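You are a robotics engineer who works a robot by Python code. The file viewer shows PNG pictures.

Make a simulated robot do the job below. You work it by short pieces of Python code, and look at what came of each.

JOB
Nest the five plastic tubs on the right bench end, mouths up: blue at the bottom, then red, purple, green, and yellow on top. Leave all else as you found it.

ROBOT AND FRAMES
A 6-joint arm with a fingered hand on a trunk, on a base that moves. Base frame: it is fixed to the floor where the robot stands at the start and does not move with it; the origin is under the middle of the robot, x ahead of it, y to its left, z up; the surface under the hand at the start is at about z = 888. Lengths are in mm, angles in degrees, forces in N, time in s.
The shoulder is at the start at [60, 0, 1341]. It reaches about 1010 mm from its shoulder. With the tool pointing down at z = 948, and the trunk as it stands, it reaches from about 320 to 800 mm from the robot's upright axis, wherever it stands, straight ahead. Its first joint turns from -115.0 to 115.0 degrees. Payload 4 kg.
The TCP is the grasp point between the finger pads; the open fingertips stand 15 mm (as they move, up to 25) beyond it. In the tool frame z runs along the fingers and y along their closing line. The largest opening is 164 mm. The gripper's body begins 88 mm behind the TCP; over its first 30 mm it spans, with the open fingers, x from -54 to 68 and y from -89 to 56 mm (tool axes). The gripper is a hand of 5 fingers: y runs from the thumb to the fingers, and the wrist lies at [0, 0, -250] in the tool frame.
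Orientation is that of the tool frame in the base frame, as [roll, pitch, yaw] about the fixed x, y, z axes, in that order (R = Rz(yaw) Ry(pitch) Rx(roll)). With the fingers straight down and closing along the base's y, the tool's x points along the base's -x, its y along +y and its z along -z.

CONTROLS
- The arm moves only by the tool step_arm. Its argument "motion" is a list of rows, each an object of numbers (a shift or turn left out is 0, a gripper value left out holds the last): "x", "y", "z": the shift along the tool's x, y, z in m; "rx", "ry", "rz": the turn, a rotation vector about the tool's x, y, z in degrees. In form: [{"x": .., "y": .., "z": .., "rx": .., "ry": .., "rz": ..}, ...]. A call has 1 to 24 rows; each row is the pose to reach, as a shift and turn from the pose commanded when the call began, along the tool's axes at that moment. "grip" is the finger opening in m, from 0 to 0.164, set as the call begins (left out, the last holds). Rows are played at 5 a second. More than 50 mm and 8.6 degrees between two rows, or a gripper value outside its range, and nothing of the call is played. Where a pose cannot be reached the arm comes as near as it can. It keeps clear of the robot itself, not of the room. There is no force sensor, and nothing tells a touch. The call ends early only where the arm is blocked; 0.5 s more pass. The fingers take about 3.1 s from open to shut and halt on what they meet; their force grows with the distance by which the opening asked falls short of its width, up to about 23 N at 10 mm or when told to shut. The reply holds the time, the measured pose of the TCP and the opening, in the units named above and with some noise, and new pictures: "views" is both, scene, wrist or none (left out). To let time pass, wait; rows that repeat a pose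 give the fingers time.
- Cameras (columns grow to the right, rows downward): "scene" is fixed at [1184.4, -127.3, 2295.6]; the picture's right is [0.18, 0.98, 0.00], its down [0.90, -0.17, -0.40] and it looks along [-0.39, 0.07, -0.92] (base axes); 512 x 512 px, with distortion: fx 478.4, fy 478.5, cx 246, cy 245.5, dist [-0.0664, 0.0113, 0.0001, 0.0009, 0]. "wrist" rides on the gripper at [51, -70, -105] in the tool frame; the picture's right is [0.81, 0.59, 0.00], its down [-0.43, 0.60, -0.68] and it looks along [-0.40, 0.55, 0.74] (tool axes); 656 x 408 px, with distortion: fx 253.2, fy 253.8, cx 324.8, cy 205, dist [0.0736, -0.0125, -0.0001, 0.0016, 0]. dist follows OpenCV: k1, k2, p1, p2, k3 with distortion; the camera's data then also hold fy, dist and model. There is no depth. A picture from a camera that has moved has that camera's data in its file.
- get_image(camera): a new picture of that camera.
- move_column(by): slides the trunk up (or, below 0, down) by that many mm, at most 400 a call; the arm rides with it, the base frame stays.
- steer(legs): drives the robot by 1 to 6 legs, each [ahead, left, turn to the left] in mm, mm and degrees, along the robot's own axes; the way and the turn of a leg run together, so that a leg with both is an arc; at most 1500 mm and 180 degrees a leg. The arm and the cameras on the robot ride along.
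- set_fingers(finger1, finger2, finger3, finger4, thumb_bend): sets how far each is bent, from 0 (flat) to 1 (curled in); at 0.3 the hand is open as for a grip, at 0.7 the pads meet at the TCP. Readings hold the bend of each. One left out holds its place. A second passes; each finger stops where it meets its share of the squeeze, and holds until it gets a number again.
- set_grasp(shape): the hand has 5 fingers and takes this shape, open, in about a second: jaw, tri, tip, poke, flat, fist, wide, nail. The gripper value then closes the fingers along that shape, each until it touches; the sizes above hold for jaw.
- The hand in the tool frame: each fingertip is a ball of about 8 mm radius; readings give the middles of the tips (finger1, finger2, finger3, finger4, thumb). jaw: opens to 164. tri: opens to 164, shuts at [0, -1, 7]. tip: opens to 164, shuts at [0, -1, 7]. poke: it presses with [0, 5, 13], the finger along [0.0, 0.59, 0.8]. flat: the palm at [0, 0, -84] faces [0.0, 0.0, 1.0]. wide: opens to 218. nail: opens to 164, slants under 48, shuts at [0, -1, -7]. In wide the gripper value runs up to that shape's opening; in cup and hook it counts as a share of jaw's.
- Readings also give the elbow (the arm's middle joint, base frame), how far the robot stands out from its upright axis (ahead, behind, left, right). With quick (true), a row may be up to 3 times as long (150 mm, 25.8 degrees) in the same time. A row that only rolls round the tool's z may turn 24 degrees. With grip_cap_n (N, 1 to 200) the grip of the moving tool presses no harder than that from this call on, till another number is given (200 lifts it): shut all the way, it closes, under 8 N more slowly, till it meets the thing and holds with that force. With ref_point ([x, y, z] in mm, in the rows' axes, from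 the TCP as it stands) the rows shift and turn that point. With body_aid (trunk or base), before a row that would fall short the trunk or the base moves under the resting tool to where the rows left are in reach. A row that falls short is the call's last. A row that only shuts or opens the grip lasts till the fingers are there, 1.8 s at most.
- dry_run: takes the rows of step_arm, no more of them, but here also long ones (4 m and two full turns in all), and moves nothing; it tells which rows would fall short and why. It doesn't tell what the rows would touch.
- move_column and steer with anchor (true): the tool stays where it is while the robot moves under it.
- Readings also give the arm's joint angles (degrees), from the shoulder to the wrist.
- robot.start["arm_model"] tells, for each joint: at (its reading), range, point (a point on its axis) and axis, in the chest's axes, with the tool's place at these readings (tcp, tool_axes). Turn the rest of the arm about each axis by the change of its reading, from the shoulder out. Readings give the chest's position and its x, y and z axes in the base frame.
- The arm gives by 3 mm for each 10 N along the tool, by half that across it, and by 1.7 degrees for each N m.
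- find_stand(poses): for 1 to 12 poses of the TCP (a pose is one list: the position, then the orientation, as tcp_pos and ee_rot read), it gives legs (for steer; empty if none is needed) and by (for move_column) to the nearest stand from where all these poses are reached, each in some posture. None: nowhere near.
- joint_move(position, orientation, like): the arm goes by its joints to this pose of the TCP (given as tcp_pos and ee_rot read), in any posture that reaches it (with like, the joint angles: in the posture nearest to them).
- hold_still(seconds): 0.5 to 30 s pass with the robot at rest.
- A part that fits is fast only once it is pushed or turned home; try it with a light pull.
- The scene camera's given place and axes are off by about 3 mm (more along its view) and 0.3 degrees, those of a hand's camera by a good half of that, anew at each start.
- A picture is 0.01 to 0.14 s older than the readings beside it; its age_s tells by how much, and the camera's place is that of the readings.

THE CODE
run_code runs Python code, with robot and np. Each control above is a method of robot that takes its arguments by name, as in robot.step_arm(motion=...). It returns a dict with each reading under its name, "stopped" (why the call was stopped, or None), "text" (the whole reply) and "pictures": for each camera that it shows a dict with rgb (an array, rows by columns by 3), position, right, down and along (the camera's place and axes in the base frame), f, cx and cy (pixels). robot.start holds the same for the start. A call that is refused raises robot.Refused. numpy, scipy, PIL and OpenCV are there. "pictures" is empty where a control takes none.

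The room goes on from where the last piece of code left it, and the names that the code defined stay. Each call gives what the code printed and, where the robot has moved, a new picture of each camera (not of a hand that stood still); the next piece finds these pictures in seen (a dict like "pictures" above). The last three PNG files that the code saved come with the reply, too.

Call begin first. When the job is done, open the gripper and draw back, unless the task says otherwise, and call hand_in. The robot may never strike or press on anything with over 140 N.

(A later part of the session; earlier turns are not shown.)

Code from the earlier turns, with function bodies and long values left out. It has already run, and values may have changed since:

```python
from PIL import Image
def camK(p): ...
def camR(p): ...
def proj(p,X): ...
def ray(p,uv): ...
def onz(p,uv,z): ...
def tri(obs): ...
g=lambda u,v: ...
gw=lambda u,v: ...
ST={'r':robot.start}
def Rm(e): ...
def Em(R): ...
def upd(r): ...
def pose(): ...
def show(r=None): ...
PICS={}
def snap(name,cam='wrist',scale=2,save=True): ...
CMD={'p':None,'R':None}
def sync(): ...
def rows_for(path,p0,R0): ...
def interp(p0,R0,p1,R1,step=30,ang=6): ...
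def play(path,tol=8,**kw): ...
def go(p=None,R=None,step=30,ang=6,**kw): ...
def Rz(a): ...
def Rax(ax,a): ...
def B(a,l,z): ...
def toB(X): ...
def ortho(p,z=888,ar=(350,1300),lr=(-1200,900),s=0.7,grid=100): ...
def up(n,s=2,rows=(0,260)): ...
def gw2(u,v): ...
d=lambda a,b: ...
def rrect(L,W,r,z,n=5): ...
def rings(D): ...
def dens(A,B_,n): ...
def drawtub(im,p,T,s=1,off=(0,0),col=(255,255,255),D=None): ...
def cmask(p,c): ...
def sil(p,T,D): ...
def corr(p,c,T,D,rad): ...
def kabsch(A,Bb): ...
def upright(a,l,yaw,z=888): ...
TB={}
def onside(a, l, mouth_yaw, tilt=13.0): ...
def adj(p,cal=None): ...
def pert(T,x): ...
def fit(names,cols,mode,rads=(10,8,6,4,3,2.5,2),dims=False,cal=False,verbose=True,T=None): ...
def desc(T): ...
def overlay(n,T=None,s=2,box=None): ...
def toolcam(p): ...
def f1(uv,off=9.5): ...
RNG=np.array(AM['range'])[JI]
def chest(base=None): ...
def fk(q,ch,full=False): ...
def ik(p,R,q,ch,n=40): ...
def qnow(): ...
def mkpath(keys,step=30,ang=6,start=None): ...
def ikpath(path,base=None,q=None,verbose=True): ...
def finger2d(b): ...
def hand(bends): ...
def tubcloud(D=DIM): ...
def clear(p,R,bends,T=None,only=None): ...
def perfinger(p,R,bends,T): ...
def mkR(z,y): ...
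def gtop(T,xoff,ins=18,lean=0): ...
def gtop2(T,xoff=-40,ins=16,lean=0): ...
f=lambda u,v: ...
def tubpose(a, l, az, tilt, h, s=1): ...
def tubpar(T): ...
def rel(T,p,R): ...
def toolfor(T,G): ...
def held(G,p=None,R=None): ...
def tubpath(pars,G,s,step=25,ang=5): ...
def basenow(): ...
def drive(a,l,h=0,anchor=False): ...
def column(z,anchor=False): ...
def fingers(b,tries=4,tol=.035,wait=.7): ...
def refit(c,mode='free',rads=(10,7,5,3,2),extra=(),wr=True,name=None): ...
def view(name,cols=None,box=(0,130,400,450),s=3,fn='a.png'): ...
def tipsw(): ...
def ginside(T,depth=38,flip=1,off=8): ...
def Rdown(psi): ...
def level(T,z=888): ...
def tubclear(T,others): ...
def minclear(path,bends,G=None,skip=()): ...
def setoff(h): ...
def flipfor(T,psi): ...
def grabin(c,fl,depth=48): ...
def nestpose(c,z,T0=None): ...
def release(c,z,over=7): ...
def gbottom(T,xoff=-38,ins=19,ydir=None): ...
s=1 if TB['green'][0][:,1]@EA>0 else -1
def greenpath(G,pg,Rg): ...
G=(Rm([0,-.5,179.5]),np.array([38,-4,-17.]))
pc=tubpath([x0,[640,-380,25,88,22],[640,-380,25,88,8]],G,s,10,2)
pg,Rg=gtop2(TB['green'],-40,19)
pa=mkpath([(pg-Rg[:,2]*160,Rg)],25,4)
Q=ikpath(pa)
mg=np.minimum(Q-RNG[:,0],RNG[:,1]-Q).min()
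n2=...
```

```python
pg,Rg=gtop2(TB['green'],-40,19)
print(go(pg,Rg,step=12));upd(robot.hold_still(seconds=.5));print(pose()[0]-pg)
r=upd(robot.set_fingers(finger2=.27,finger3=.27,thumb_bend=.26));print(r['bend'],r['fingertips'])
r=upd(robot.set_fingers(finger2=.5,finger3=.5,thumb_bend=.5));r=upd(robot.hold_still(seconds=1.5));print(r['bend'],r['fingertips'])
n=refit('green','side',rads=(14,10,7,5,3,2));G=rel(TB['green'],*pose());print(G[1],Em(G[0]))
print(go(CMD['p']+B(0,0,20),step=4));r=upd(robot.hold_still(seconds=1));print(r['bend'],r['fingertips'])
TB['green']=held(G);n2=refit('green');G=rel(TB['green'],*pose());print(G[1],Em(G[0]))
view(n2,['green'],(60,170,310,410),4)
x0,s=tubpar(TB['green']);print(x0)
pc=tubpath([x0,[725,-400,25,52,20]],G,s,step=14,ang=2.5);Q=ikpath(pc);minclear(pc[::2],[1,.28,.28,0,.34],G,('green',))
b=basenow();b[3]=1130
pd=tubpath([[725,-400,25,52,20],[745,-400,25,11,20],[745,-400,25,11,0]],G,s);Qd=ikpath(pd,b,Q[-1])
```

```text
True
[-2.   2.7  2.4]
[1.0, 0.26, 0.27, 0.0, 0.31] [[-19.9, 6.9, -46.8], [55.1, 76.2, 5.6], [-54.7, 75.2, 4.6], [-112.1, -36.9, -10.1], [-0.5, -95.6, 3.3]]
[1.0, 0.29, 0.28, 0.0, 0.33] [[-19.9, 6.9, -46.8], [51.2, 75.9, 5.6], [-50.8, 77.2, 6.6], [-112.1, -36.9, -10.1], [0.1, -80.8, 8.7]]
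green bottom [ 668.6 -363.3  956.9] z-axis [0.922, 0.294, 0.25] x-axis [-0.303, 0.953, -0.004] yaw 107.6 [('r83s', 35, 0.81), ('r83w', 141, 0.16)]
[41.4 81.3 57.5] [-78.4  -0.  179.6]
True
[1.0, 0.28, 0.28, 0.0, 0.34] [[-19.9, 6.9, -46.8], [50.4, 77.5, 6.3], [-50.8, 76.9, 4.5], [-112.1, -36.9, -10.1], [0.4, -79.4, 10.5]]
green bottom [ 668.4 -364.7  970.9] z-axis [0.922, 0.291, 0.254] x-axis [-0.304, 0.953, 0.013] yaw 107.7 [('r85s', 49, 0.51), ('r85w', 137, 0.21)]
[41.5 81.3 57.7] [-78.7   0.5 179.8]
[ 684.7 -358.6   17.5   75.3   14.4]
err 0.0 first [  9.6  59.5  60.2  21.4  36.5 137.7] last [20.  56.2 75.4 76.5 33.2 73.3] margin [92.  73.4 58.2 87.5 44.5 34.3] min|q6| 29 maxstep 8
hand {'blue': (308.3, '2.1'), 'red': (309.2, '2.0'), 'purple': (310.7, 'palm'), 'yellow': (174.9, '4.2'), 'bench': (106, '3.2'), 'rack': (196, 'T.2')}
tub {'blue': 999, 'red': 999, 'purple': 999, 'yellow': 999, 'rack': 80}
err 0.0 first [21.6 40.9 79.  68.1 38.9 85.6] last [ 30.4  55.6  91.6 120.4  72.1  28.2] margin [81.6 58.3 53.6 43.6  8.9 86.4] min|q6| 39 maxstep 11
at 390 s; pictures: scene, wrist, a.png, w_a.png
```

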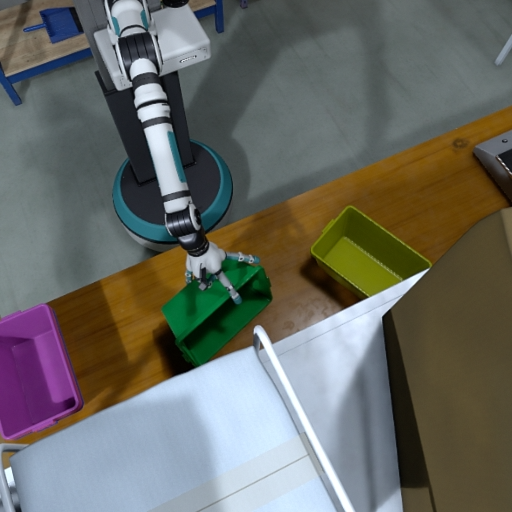

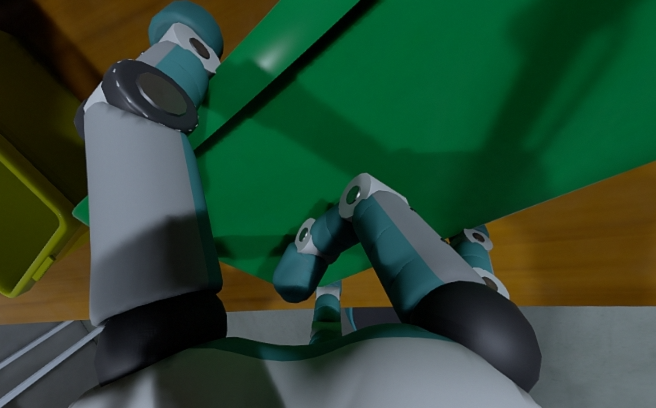

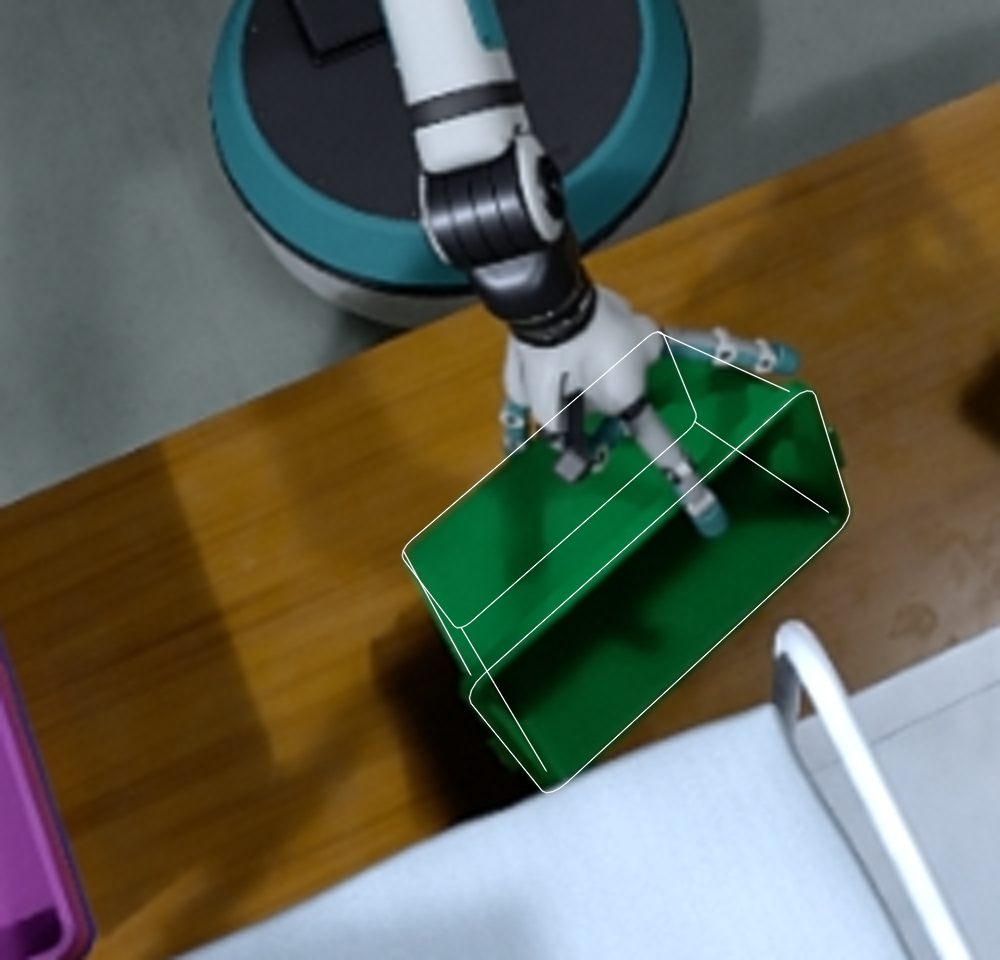

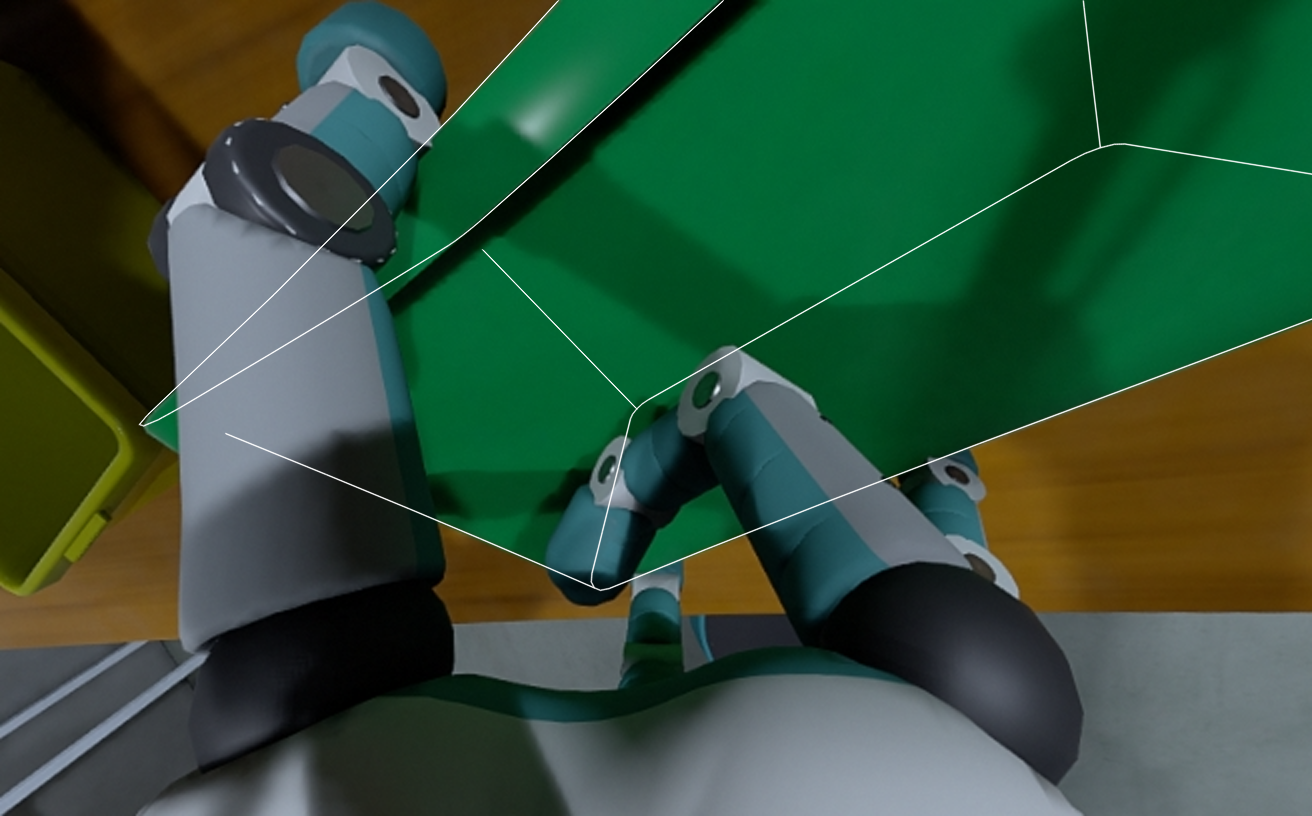

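```python
ok=play(pc);print(ok,ST['r']['bend'],ST['r']['fingertips'])
if ok:
    column(1125,anchor=True)
    x0,s=tubpar(held(G))
    p2=tubpath([x0,[745,-400,25,11,20],[745,-400,25,11,8]],G,s,step=10,ang=2);ikpath(p2)
    print(play(p2));upd(robot.hold_still(seconds=.5));show()
    TB['green']=held(G);print(tubpar(TB['green']));n2=refit('green');G2=rel(TB['green'],*pose());print(G2[1],Em(G2[0]),tubpar(TB['green']));print(tipsw())
    view(n2,['green'],(60,170,310,410),4)
```

```text
True [1.0, 0.28, 0.28, 0.0, 0.34] [[-19.9, 6.9, -46.8], [50.1, 76.4, 5.7], [-50.9, 78.2, 5.0], [-112.1, -36.9, -10.1], [0.4, -79.4, 10.5]]
base [-157.8 -231.2   -0.2 1127. ] tcp [ 676.1 -374.5 1060. ]
err 0.0 first [20.5 40.7 76.9 61.1 38.9 93. ] last [ 30.3  54.   92.4 120.4  71.8  28.8] margin [81.7 57.6 53.2 43.6  9.2 79. ] min|q6| 39 maxstep 5
True
{'time_s': 401.0, 'tcp_pos': [699.7, -244.6, 990.3], 'ee_rot': [-89.8, 0.4, -50.8], 'width': 89.3, 'bend': [1.0, 0.28, 0.28, 0.0, 0.34], 'joint angles': [30.2, 53.2, 0.0, 93.2, 120.6, 71.7, 28.8], 'robot x, y, heading': [-93.6, -263.8, 14.6], 'chest position': [-93.4, -265.8, 1127.0]}
(array([ 744.6, -400.1,   23.9,   11.1,    8.4]), 1)
green bottom [ 685.6 -428.1  904.9] z-axis [0.193, 0.087, 0.977] x-axis [-0.433, 0.901, 0.006] yaw 115.7 [('r87s', 64, 0.36), ('r87w', 47, 0.29)]
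[42.  85.3 59.4] [-77.6   1.3 179.9] (array([ 745.8, -399.1,   24.2,   12.2,    2.9]), 1)
[[ 563.3 -416.2  983.4]
 [ 640.  -457.7  913.6]
 [ 597.7 -366.   912.5]
 [ 558.6 -317.4 1027.9]
 [ 622.7 -411.4 1068.8]]
at 401 s; pictures: scene, wrist, a.png, w_a.png
```

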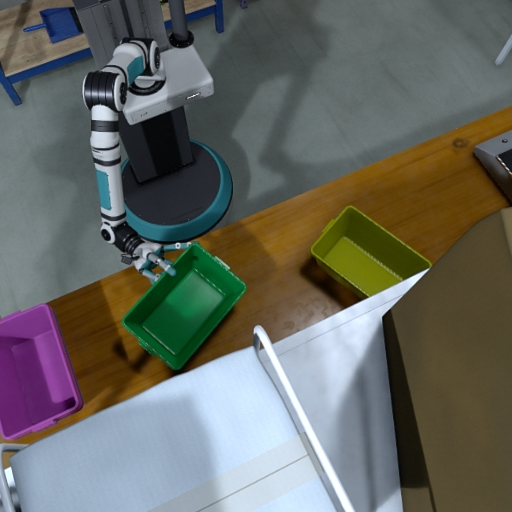

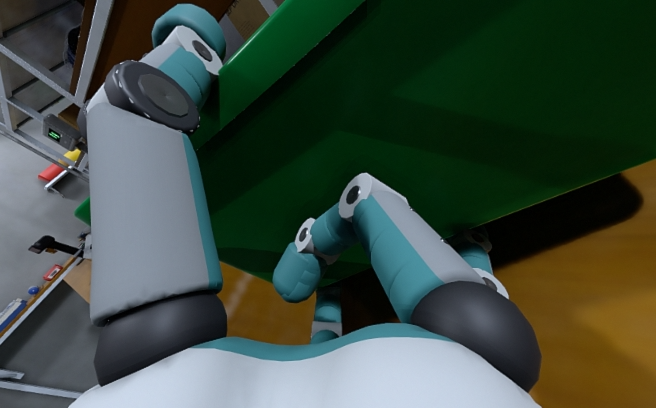

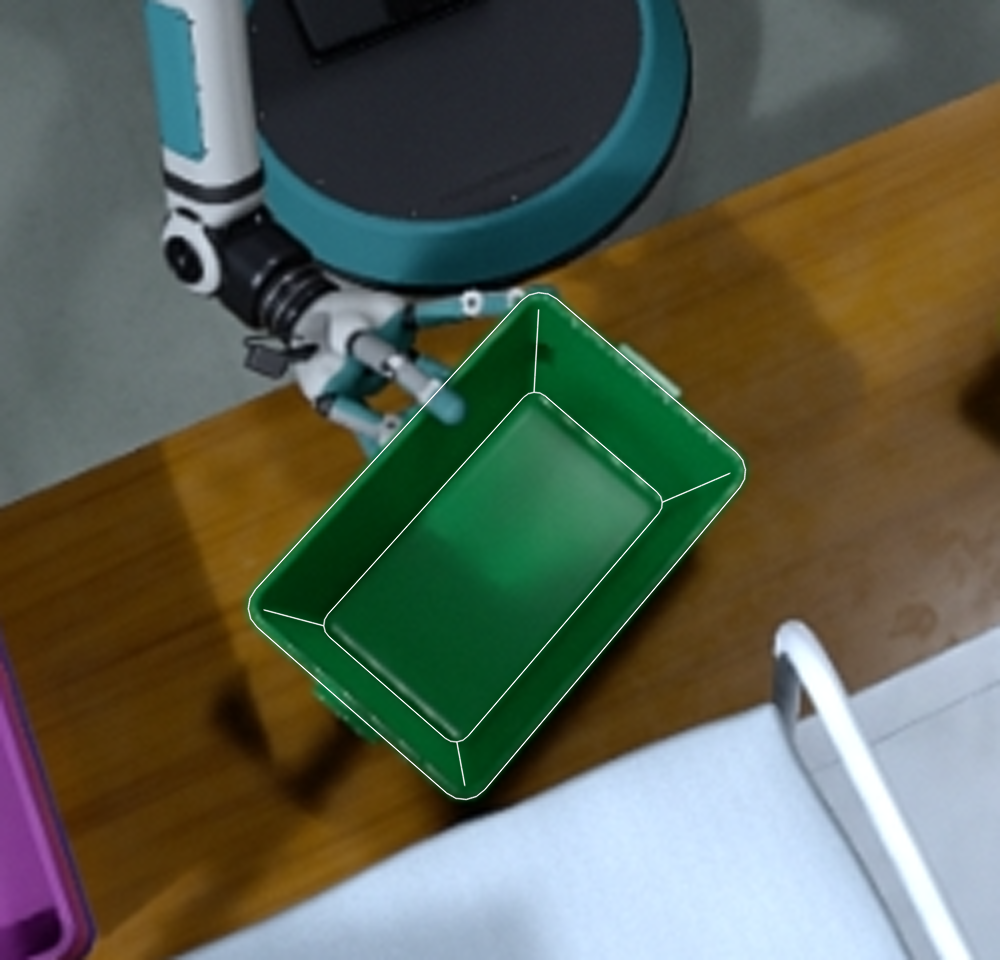

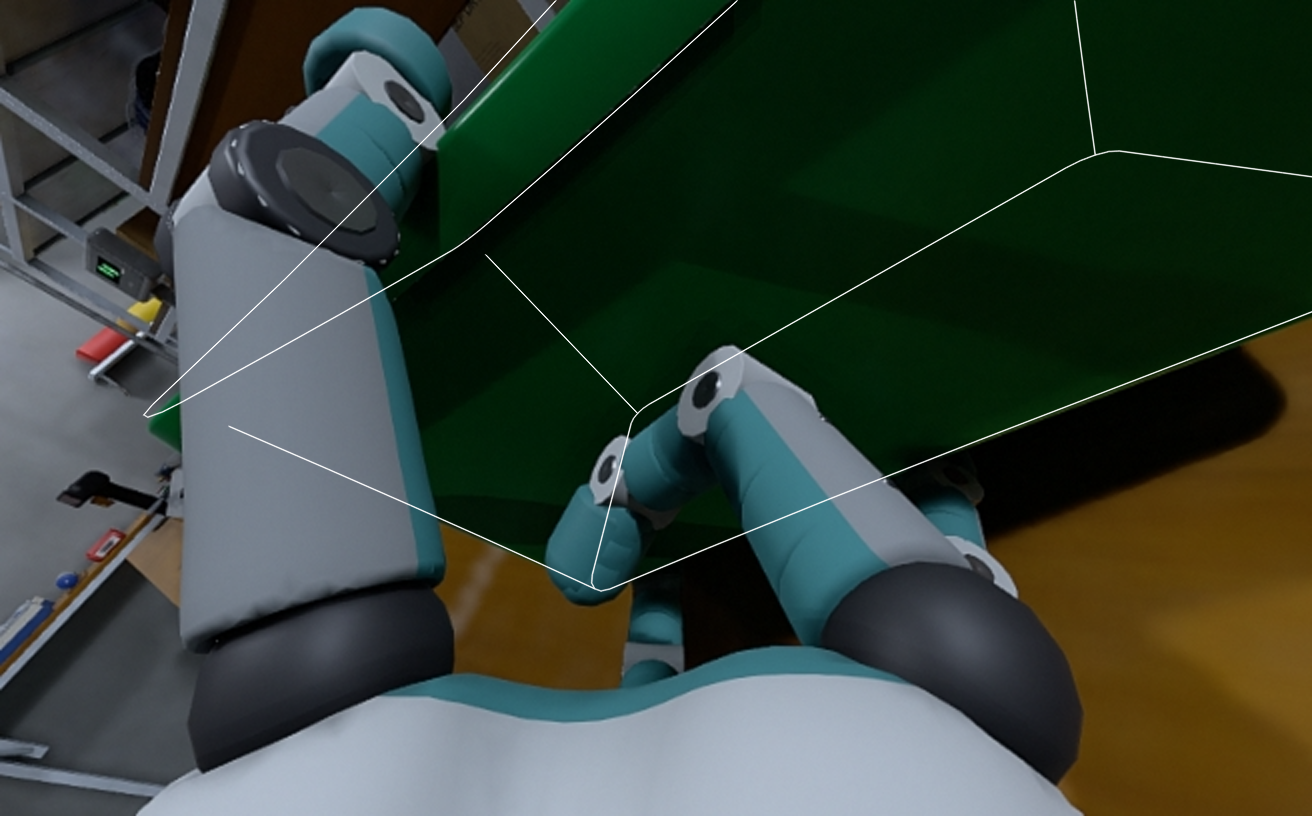

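```python
setoff(5)
TB['green']=upright(727,-415,107);n2=refit('green','up',rads=(20,14,10,7,5,3,2));TB['green']=level(TB['green'])
print(go(CMD['p']-CMD['R'][:,2]*10+[0,0,60],step=15))
print(go(CMD['p']+[0,0,140],step=25))
column(1341)
path=mkpath([(B(500,-380,1250),Rdown(-155)),(B(470,-300,1230),Rdown(-70)),(B(470,-150,1230),Rdown(18))],30,7);Q=ikpath(path);minclear(path[::2],[.68,.28,.28,0,.1])
view(n2,['green'],(60,170,310,410),4)
```

```text
True
[1.0, 0.28, 0.27, 0.0, 0.2] [[-19.9, 6.9, -46.8], [50.0, 78.3, 6.2], [-50.9, 78.2, 5.0], [-112.1, -36.9, -10.1], [0.1, -111.7, -4.3]]
-6.220862967819357
True
True
green bottom [ 728.3 -413.6  884.5] z-axis [-0.005, -0.02, 1.0] x-axis [-0.306, 0.952, 0.017] yaw 107.8 [('r89s', 54, 0.37), ('r89w', 140, 0.55)]
True
True
base [-157.8 -231.2   -0.2 1338.2] tcp [ 575.2 -432.6 1393.5]
err 0.0 first [ 33.8  27.2 102.  106.   61.9  48.9] last [-8.5 27.8 89.7  0.  62.5 -9.7] margin [78.2 38.7 44.8 58.  12.5 30.7] min|q6| 44 maxstep 12
hand {'green': (196.9, '2.2'), 'blue': (364.4, '2.2'), 'red': (356.8, '2.2'), 'purple': (350.8, '2.2'), 'yellow': (264.6, '2.2'), 'bench': (327, '1.2'), 'rack': (357, 'T.2')}
at 417 s; pictures: scene, wrist, a.png, w_a.png
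```

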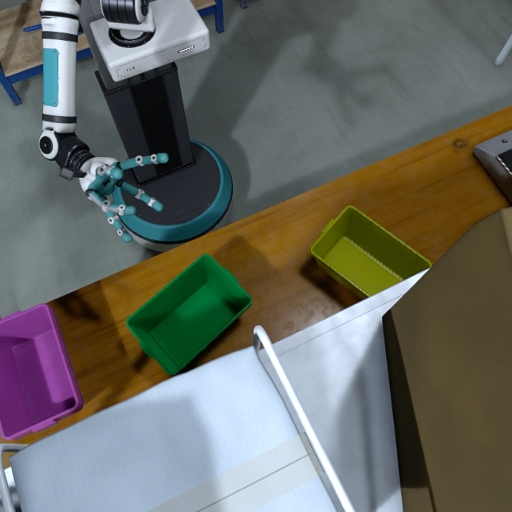

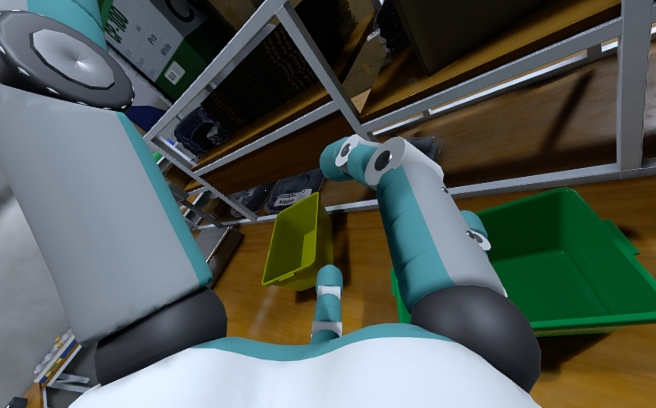

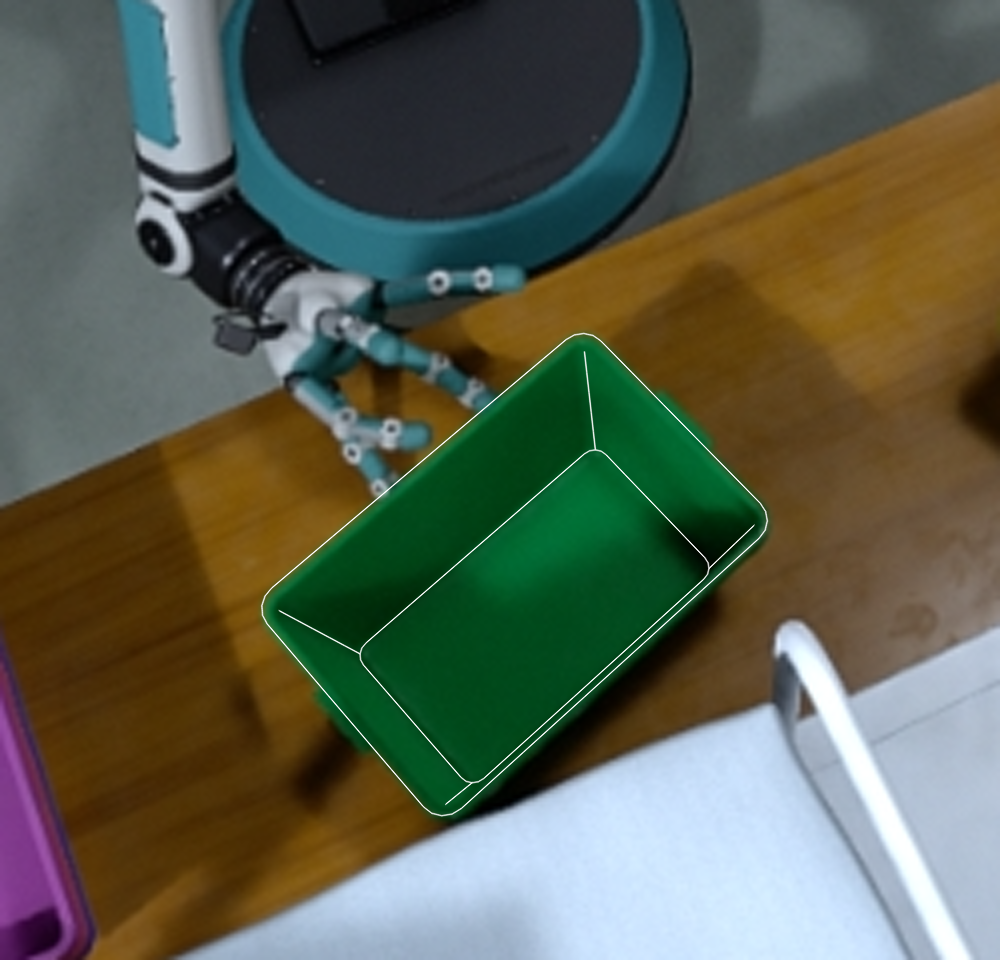

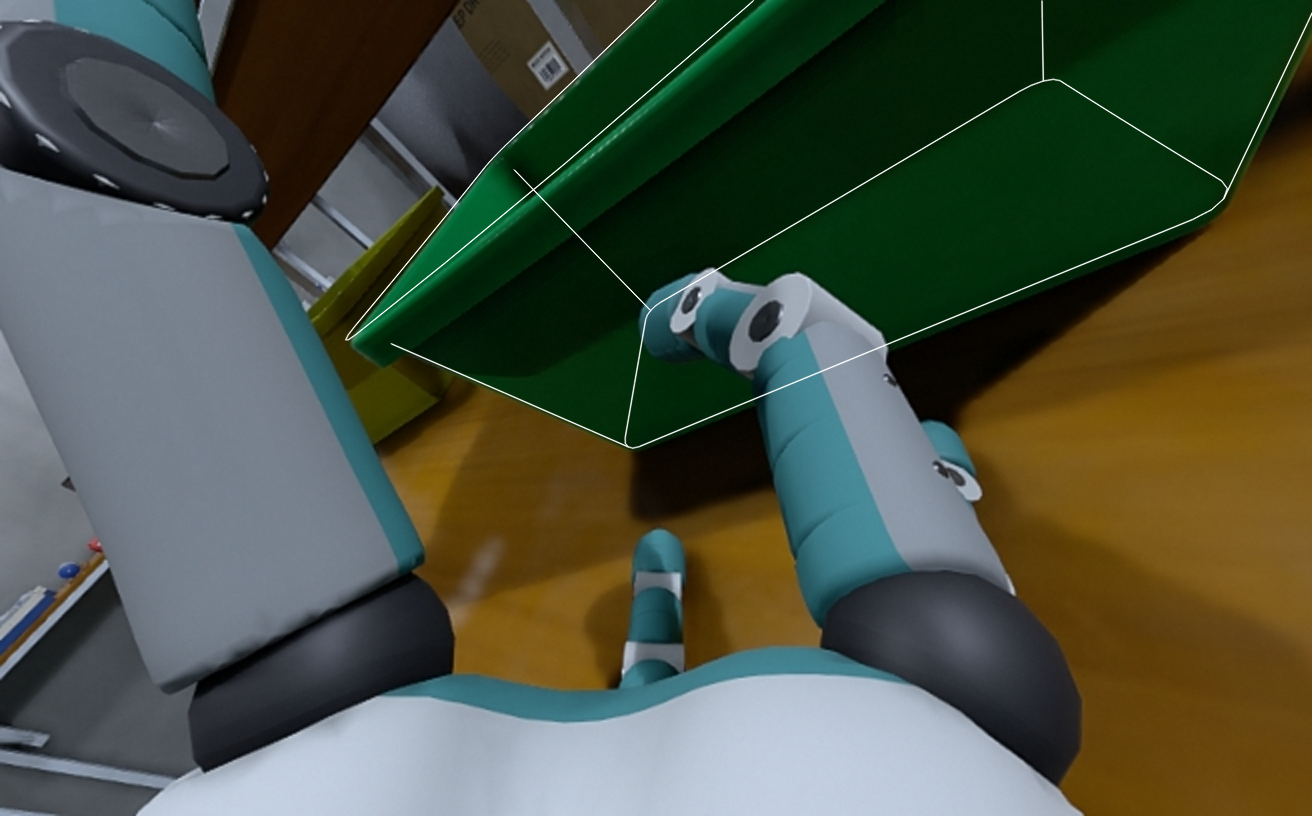

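```python
print(play(path))
upd(robot.set_grasp(shape='jaw'));fingers([.5,.5,.5,.5,.5])
drive(70,-600,0)
fl=flipfor(TB['green'],18);pg,Rg=ginside(TB['green'],depth=48,flip=fl)
path=mkpath([(pg+[0,0,200],Rg)]);ikpath(path);print(play(path));upd(robot.hold_still(seconds=.5))
old=TB['green'][1].copy()
n2=refit('green','up',rads=(8,5,3,2));view(n2,['green'],(60,170,310,410),4)
if np.linalg.norm(TB['green'][1]-old)<10:
    G=grabin('green',fl)
    path=mkpath([(CMD['p']+[0,0,175],CMD['R']),toolfor(nestpose('green',1090),G)],20,4);ikpath(path);minclear(path[::2],[.5,.31,.31,.5,.33],G,('green',))
```

```text
True
[0.49, 0.49, 0.49, 0.5, 0.5] [[47.9, -15.4, 7.1], [30.7, 41.1, 7.4], [-29.4, 39.9, 7.2], [-47.2, -15.0, 6.7], [-0.5, -48.7, 6.5]]
base [  63.6 -602.8    0.  1338.5] tcp [ 693.5 -518.  1230.2]
err 0.0 first [-10.4  30.   87.8  -0.1  62.4  -7.6] last [-17.2  40.7  76.3   0.1  63.   -0.6] margin [ 94.8  48.   59.2 163.9  18.  164.4] min|q6| 62 maxstep 3
True
green bottom [ 728.  -413.   887.7] z-axis [0.001, -0.002, 1.0] x-axis [-0.305, 0.952, 0.002] yaw 107.8 [('r91s', 41, 0.62), ('r91w', 90, 0.16)]
[0.5, 0.32, 0.32, 0.5, 0.33] [[47.0, -15.1, 7.2], [53.3, 67.8, 7.0], [-52.8, 68.0, 7.0], [-47.2, -15.0, 6.7], [0.3, -85.4, 6.6]]
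[0.5, 0.32, 0.32, 0.5, 0.33] [[47.0, -15.1, 7.2], [53.1, 68.6, 7.1], [-52.8, 68.0, 7.0], [-47.2, -15.0, 6.7], [0.3, -85.4, 6.6]]
mask change 1552 117864 116360
err 0.0 first [-17.3  54.8  76.7   0.1  48.3  -0.5] last [  23.8   38.1   80.6    0.1   61.3 -113.4] margin [ 88.2  51.4  58.3 163.9  18.5  58.6] min|q6| 48 maxstep 5
hand {'blue': (143.3, 'T.2'), 'red': (130.7, 'T.2'), 'purple': (117.9, 'T.2'), 'yellow': (310.1, '2.2'), 'bench': (118, '1.2'), 'rack': (147, '3.2')}
tub {'blue': 63.9, 'red': 51.5, 'purple': 38.4, 'yellow': 999, 'rack': 88}
at 444 s; pictures: scene, wrist, a.png, w_a.png, i.png
```

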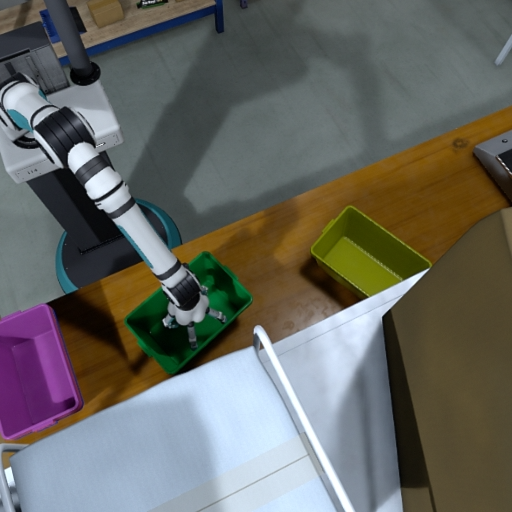

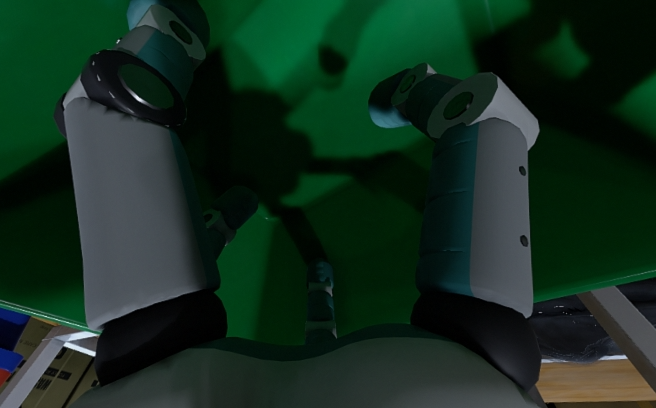

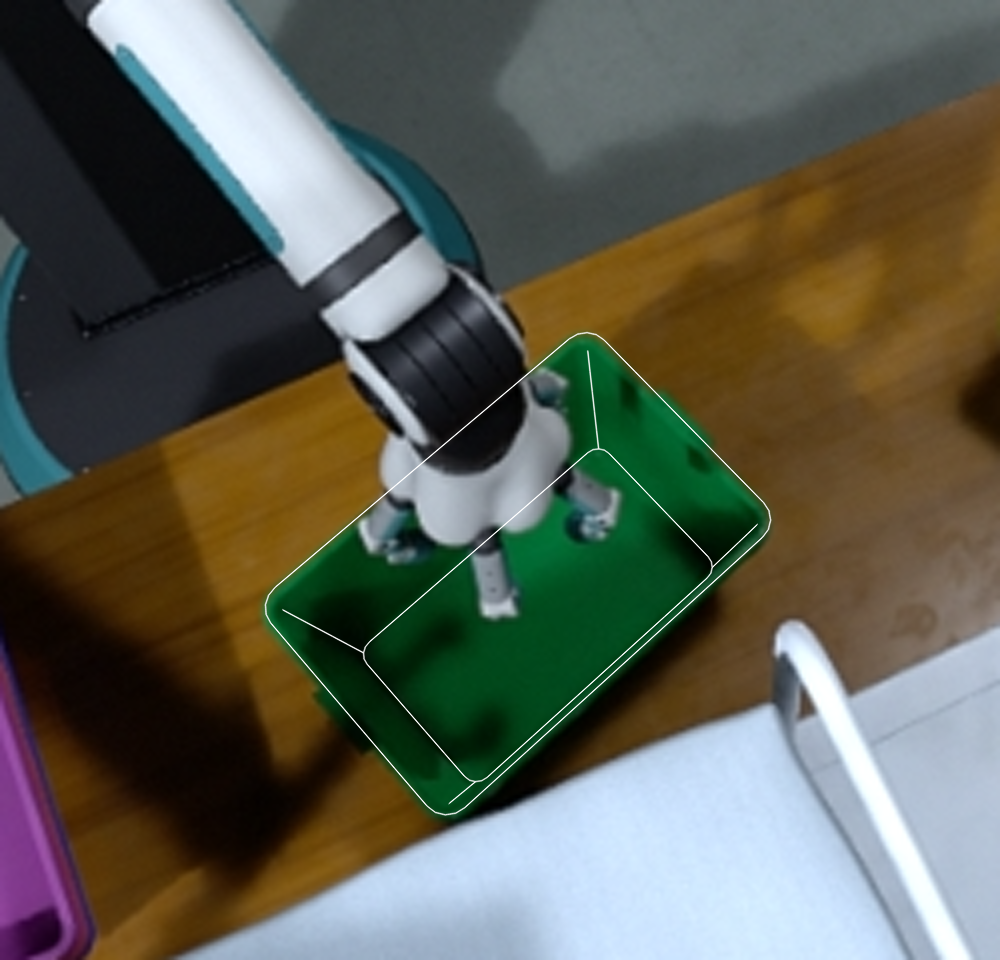

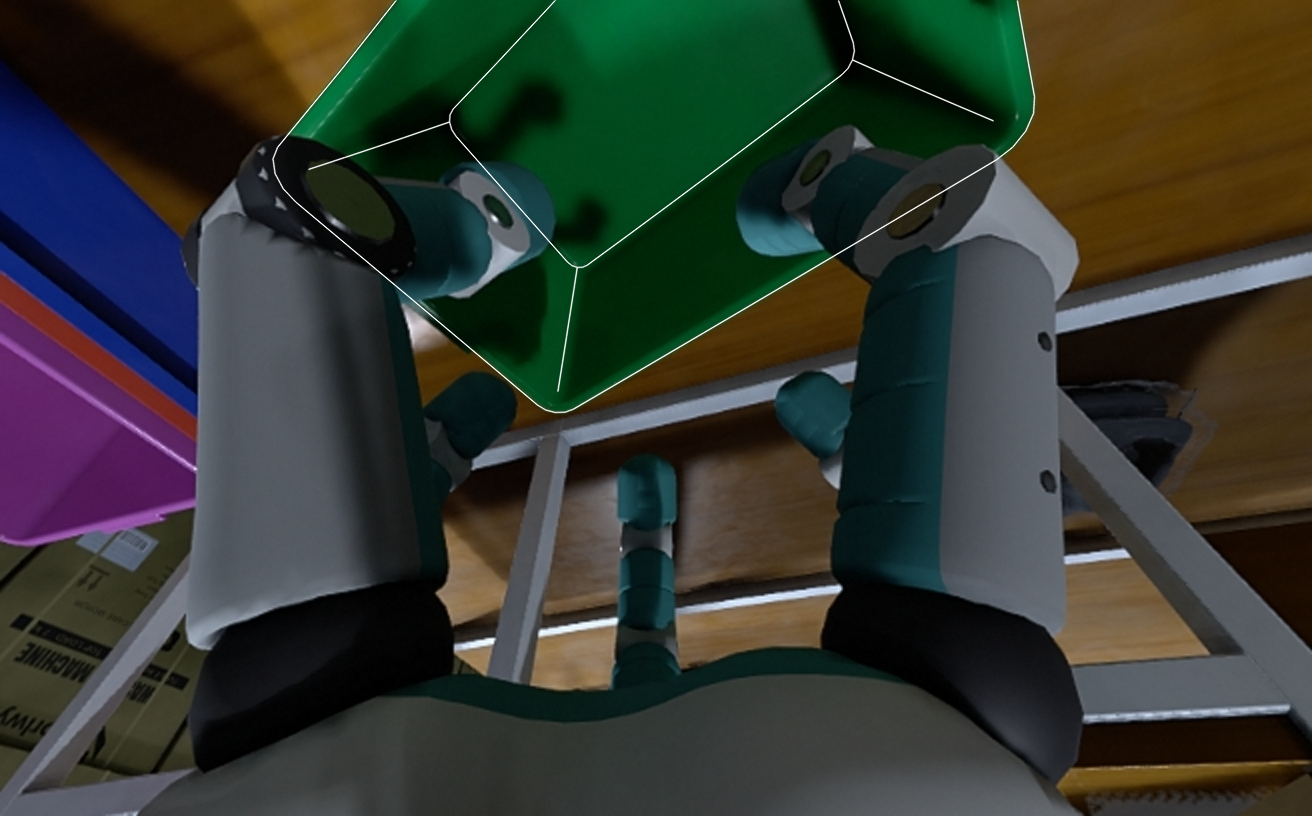

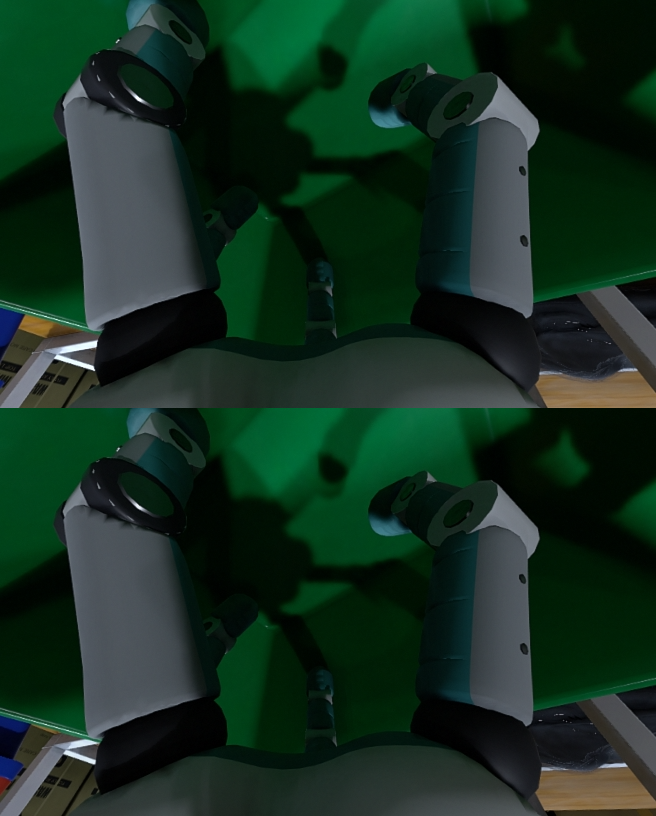

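```python
print(play(path));snap('i2',save=False)
print(go(*toolfor(nestpose('green',926+38),G),step=12));upd(robot.hold_still(seconds=.5));snap('i3',save=False)
TB['green']=held(G);snap('s',cam='scene',save=False)
Image.fromarray(overlay('s',{c:TB[c] for c in('green','purple')},5,(0,280,150,460))).save('a.png')
Image.fromarray(np.vstack([PICS[k]['rgb'] for k in('i1','i2','i3')])).save('i.png');show();print(pose()[0]-CMD['p'])
```

```text
True
True
{'time_s': 455.2, 'tcp_pos': [887.1, -645.0, 1057.3], 'ee_rot': [-180.0, 0.1, -165.5], 'width': 69.2, 'bend': [0.5, 0.32, 0.32, 0.5, 0.33], 'joint angles': [23.6, 48.0, 0.0, 83.3, 0.1, 48.5, -113.3], 'robot x, y, heading': [215.3, -566.5, 14.8], 'chest position': [217.2, -566.6, 1338.9]}
[-1.7  0.6 -0.5]
at 455 s; pictures: scene, wrist, a.png, i.png
```

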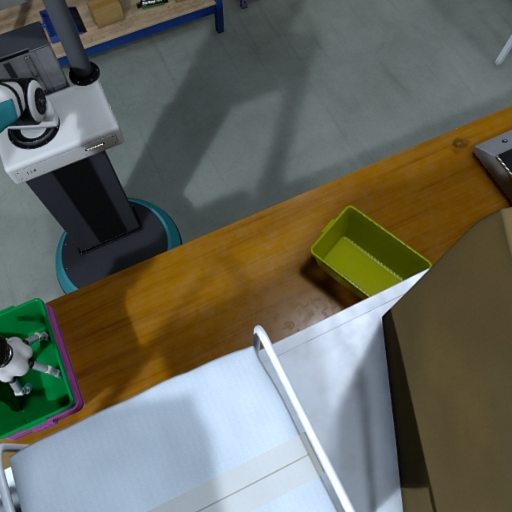

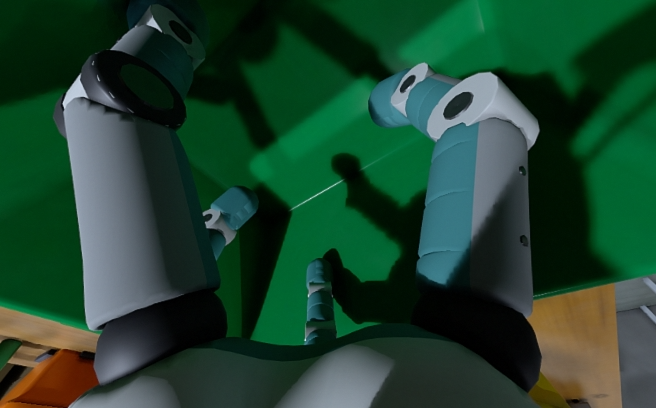

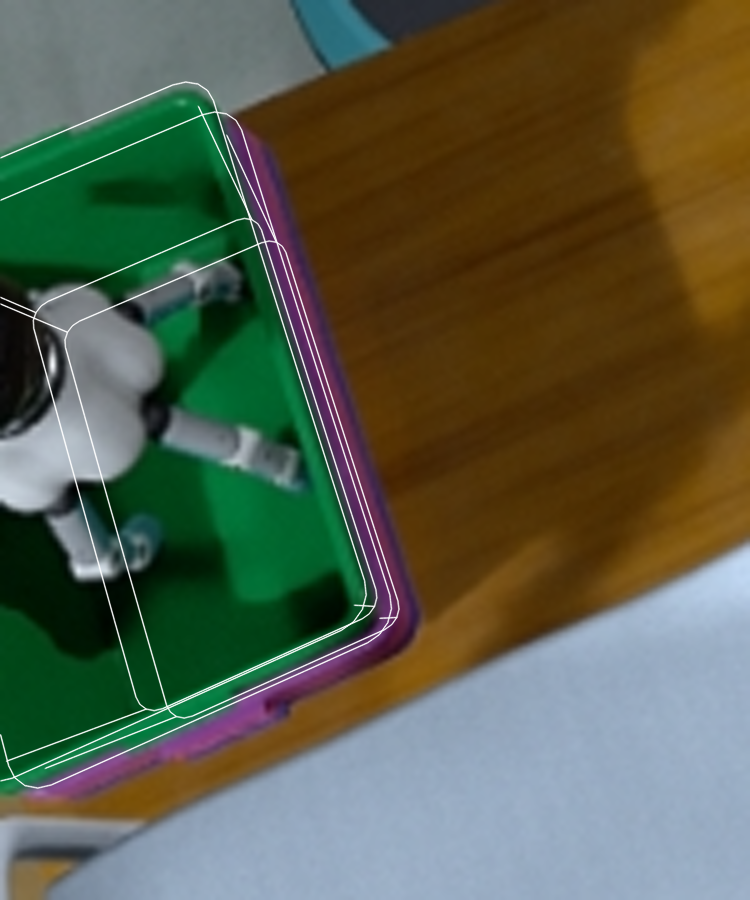

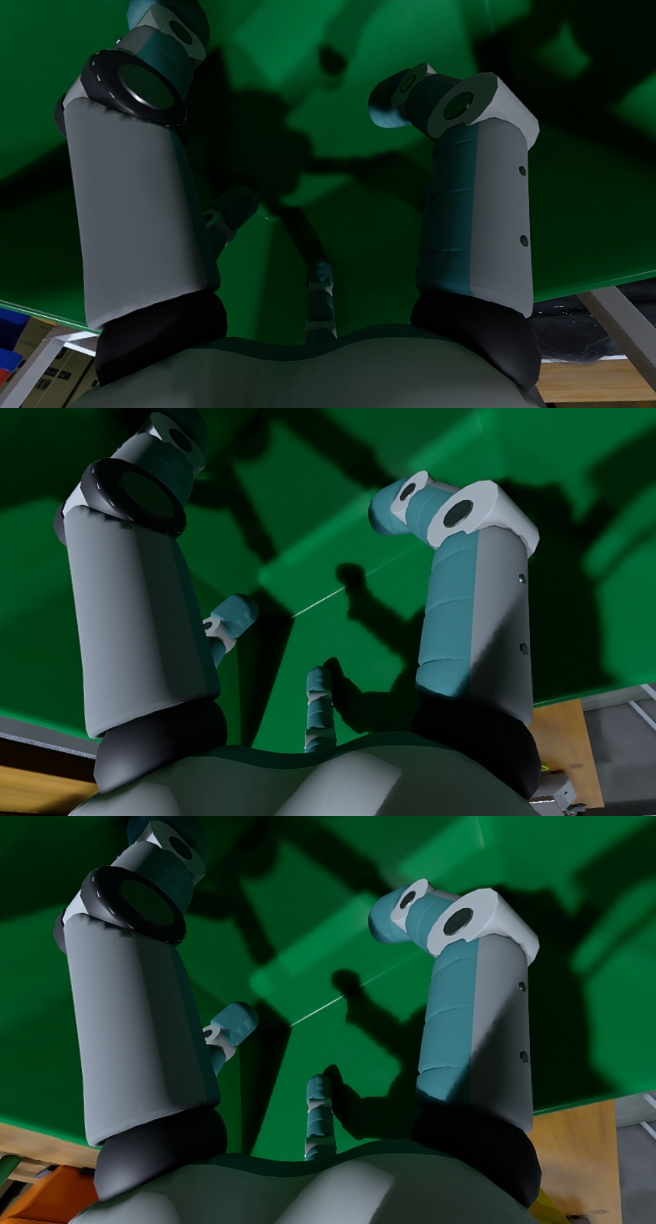

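```python
release('green',926.4)
Image.open('w_a.png').save('g_done.png')
print(go(B(700,-620,1240),Rdown(110)))
drive(85,80,0)
fl=flipfor(TB['yellow'],114);pg,Rg=ginside(TB['yellow'],depth=48,flip=fl)
path=mkpath([(pg+B(-30,0,210),Rg)]);ikpath(path);minclear(path,[.5]*5);print(play(path));upd(robot.hold_still(seconds=.5))
n2=refit('yellow','up',rads=(8,5,3,2));view(n2,['yellow'],(230,100,512,350),4);show()
```

```text
True
[-1.6 -0.6 -0.9] [[47.0, -15.1, 7.2], [53.1, 68.6, 7.1], [-52.8, 68.0, 7.0], [-47.2, -15.0, 6.7], [0.3, -85.4, 6.6]]
[0.5, 0.5, 0.5, 0.5, 0.5] [[47.0, -15.1, 7.2], [28.4, 39.8, 7.0], [-29.0, 40.0, 6.8], [-47.2, -15.0, 6.7], [0.7, -49.0, 7.3]]
True
True
green bottom [ 693.1 -861.   929.5] z-axis [0.005, -0.0, 1.0] x-axis [-1.0, 0.004, 0.005] yaw 179.7 [('r93s', 21, 1.04), ('r93w', 85, 0.15)]
True
base [  83.8   74.2    0.  1338.2] tcp [ 719.3   62.8 1238.8]
err 0.0 first [   0.2   30.1   86.6   -0.1   63.3 -111. ] last [  -4.2   38.9   77.8   -0.2   63.1 -109.2] margin [107.8  48.1  60.4 163.8  17.7  61. ] min|q6| 63 maxstep 3
hand {'green': (774.1, 'cam'), 'blue': (787.6, 'cam'), 'red': (783.6, 'cam'), 'purple': (780.8, 'cam'), 'yellow': (158.8, '2.2'), 'bench': (288, '2.2'), 'rack': (124, '4.0')}
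True
yellow bottom [806.1 119.3 889.2] z-axis [-0.0, -0.003, 1.0] x-axis [0.918, 0.397, 0.001] yaw 23.4 [('r95s', 30, 0.51), ('r95w', 80, 0.19)]
{'time_s': 473.5, 'tcp_pos': [714.1, 320.3, 1191.7], 'ee_rot': [-179.8, 0.0, -141.5], 'width': 43.2, 'bend': [0.5, 0.5, 0.5, 0.5, 0.5], 'joint angles': [-4.4, 38.1, 0.0, 79.0, -0.3, 62.7, -109.0], 'robot x, y, heading': [62.1, 93.1, 14.8], 'chest position': [62.9, 97.6, 1338.2]}
at 473 s; pictures: scene, wrist, g_done.png, a.png, w_a.png
```

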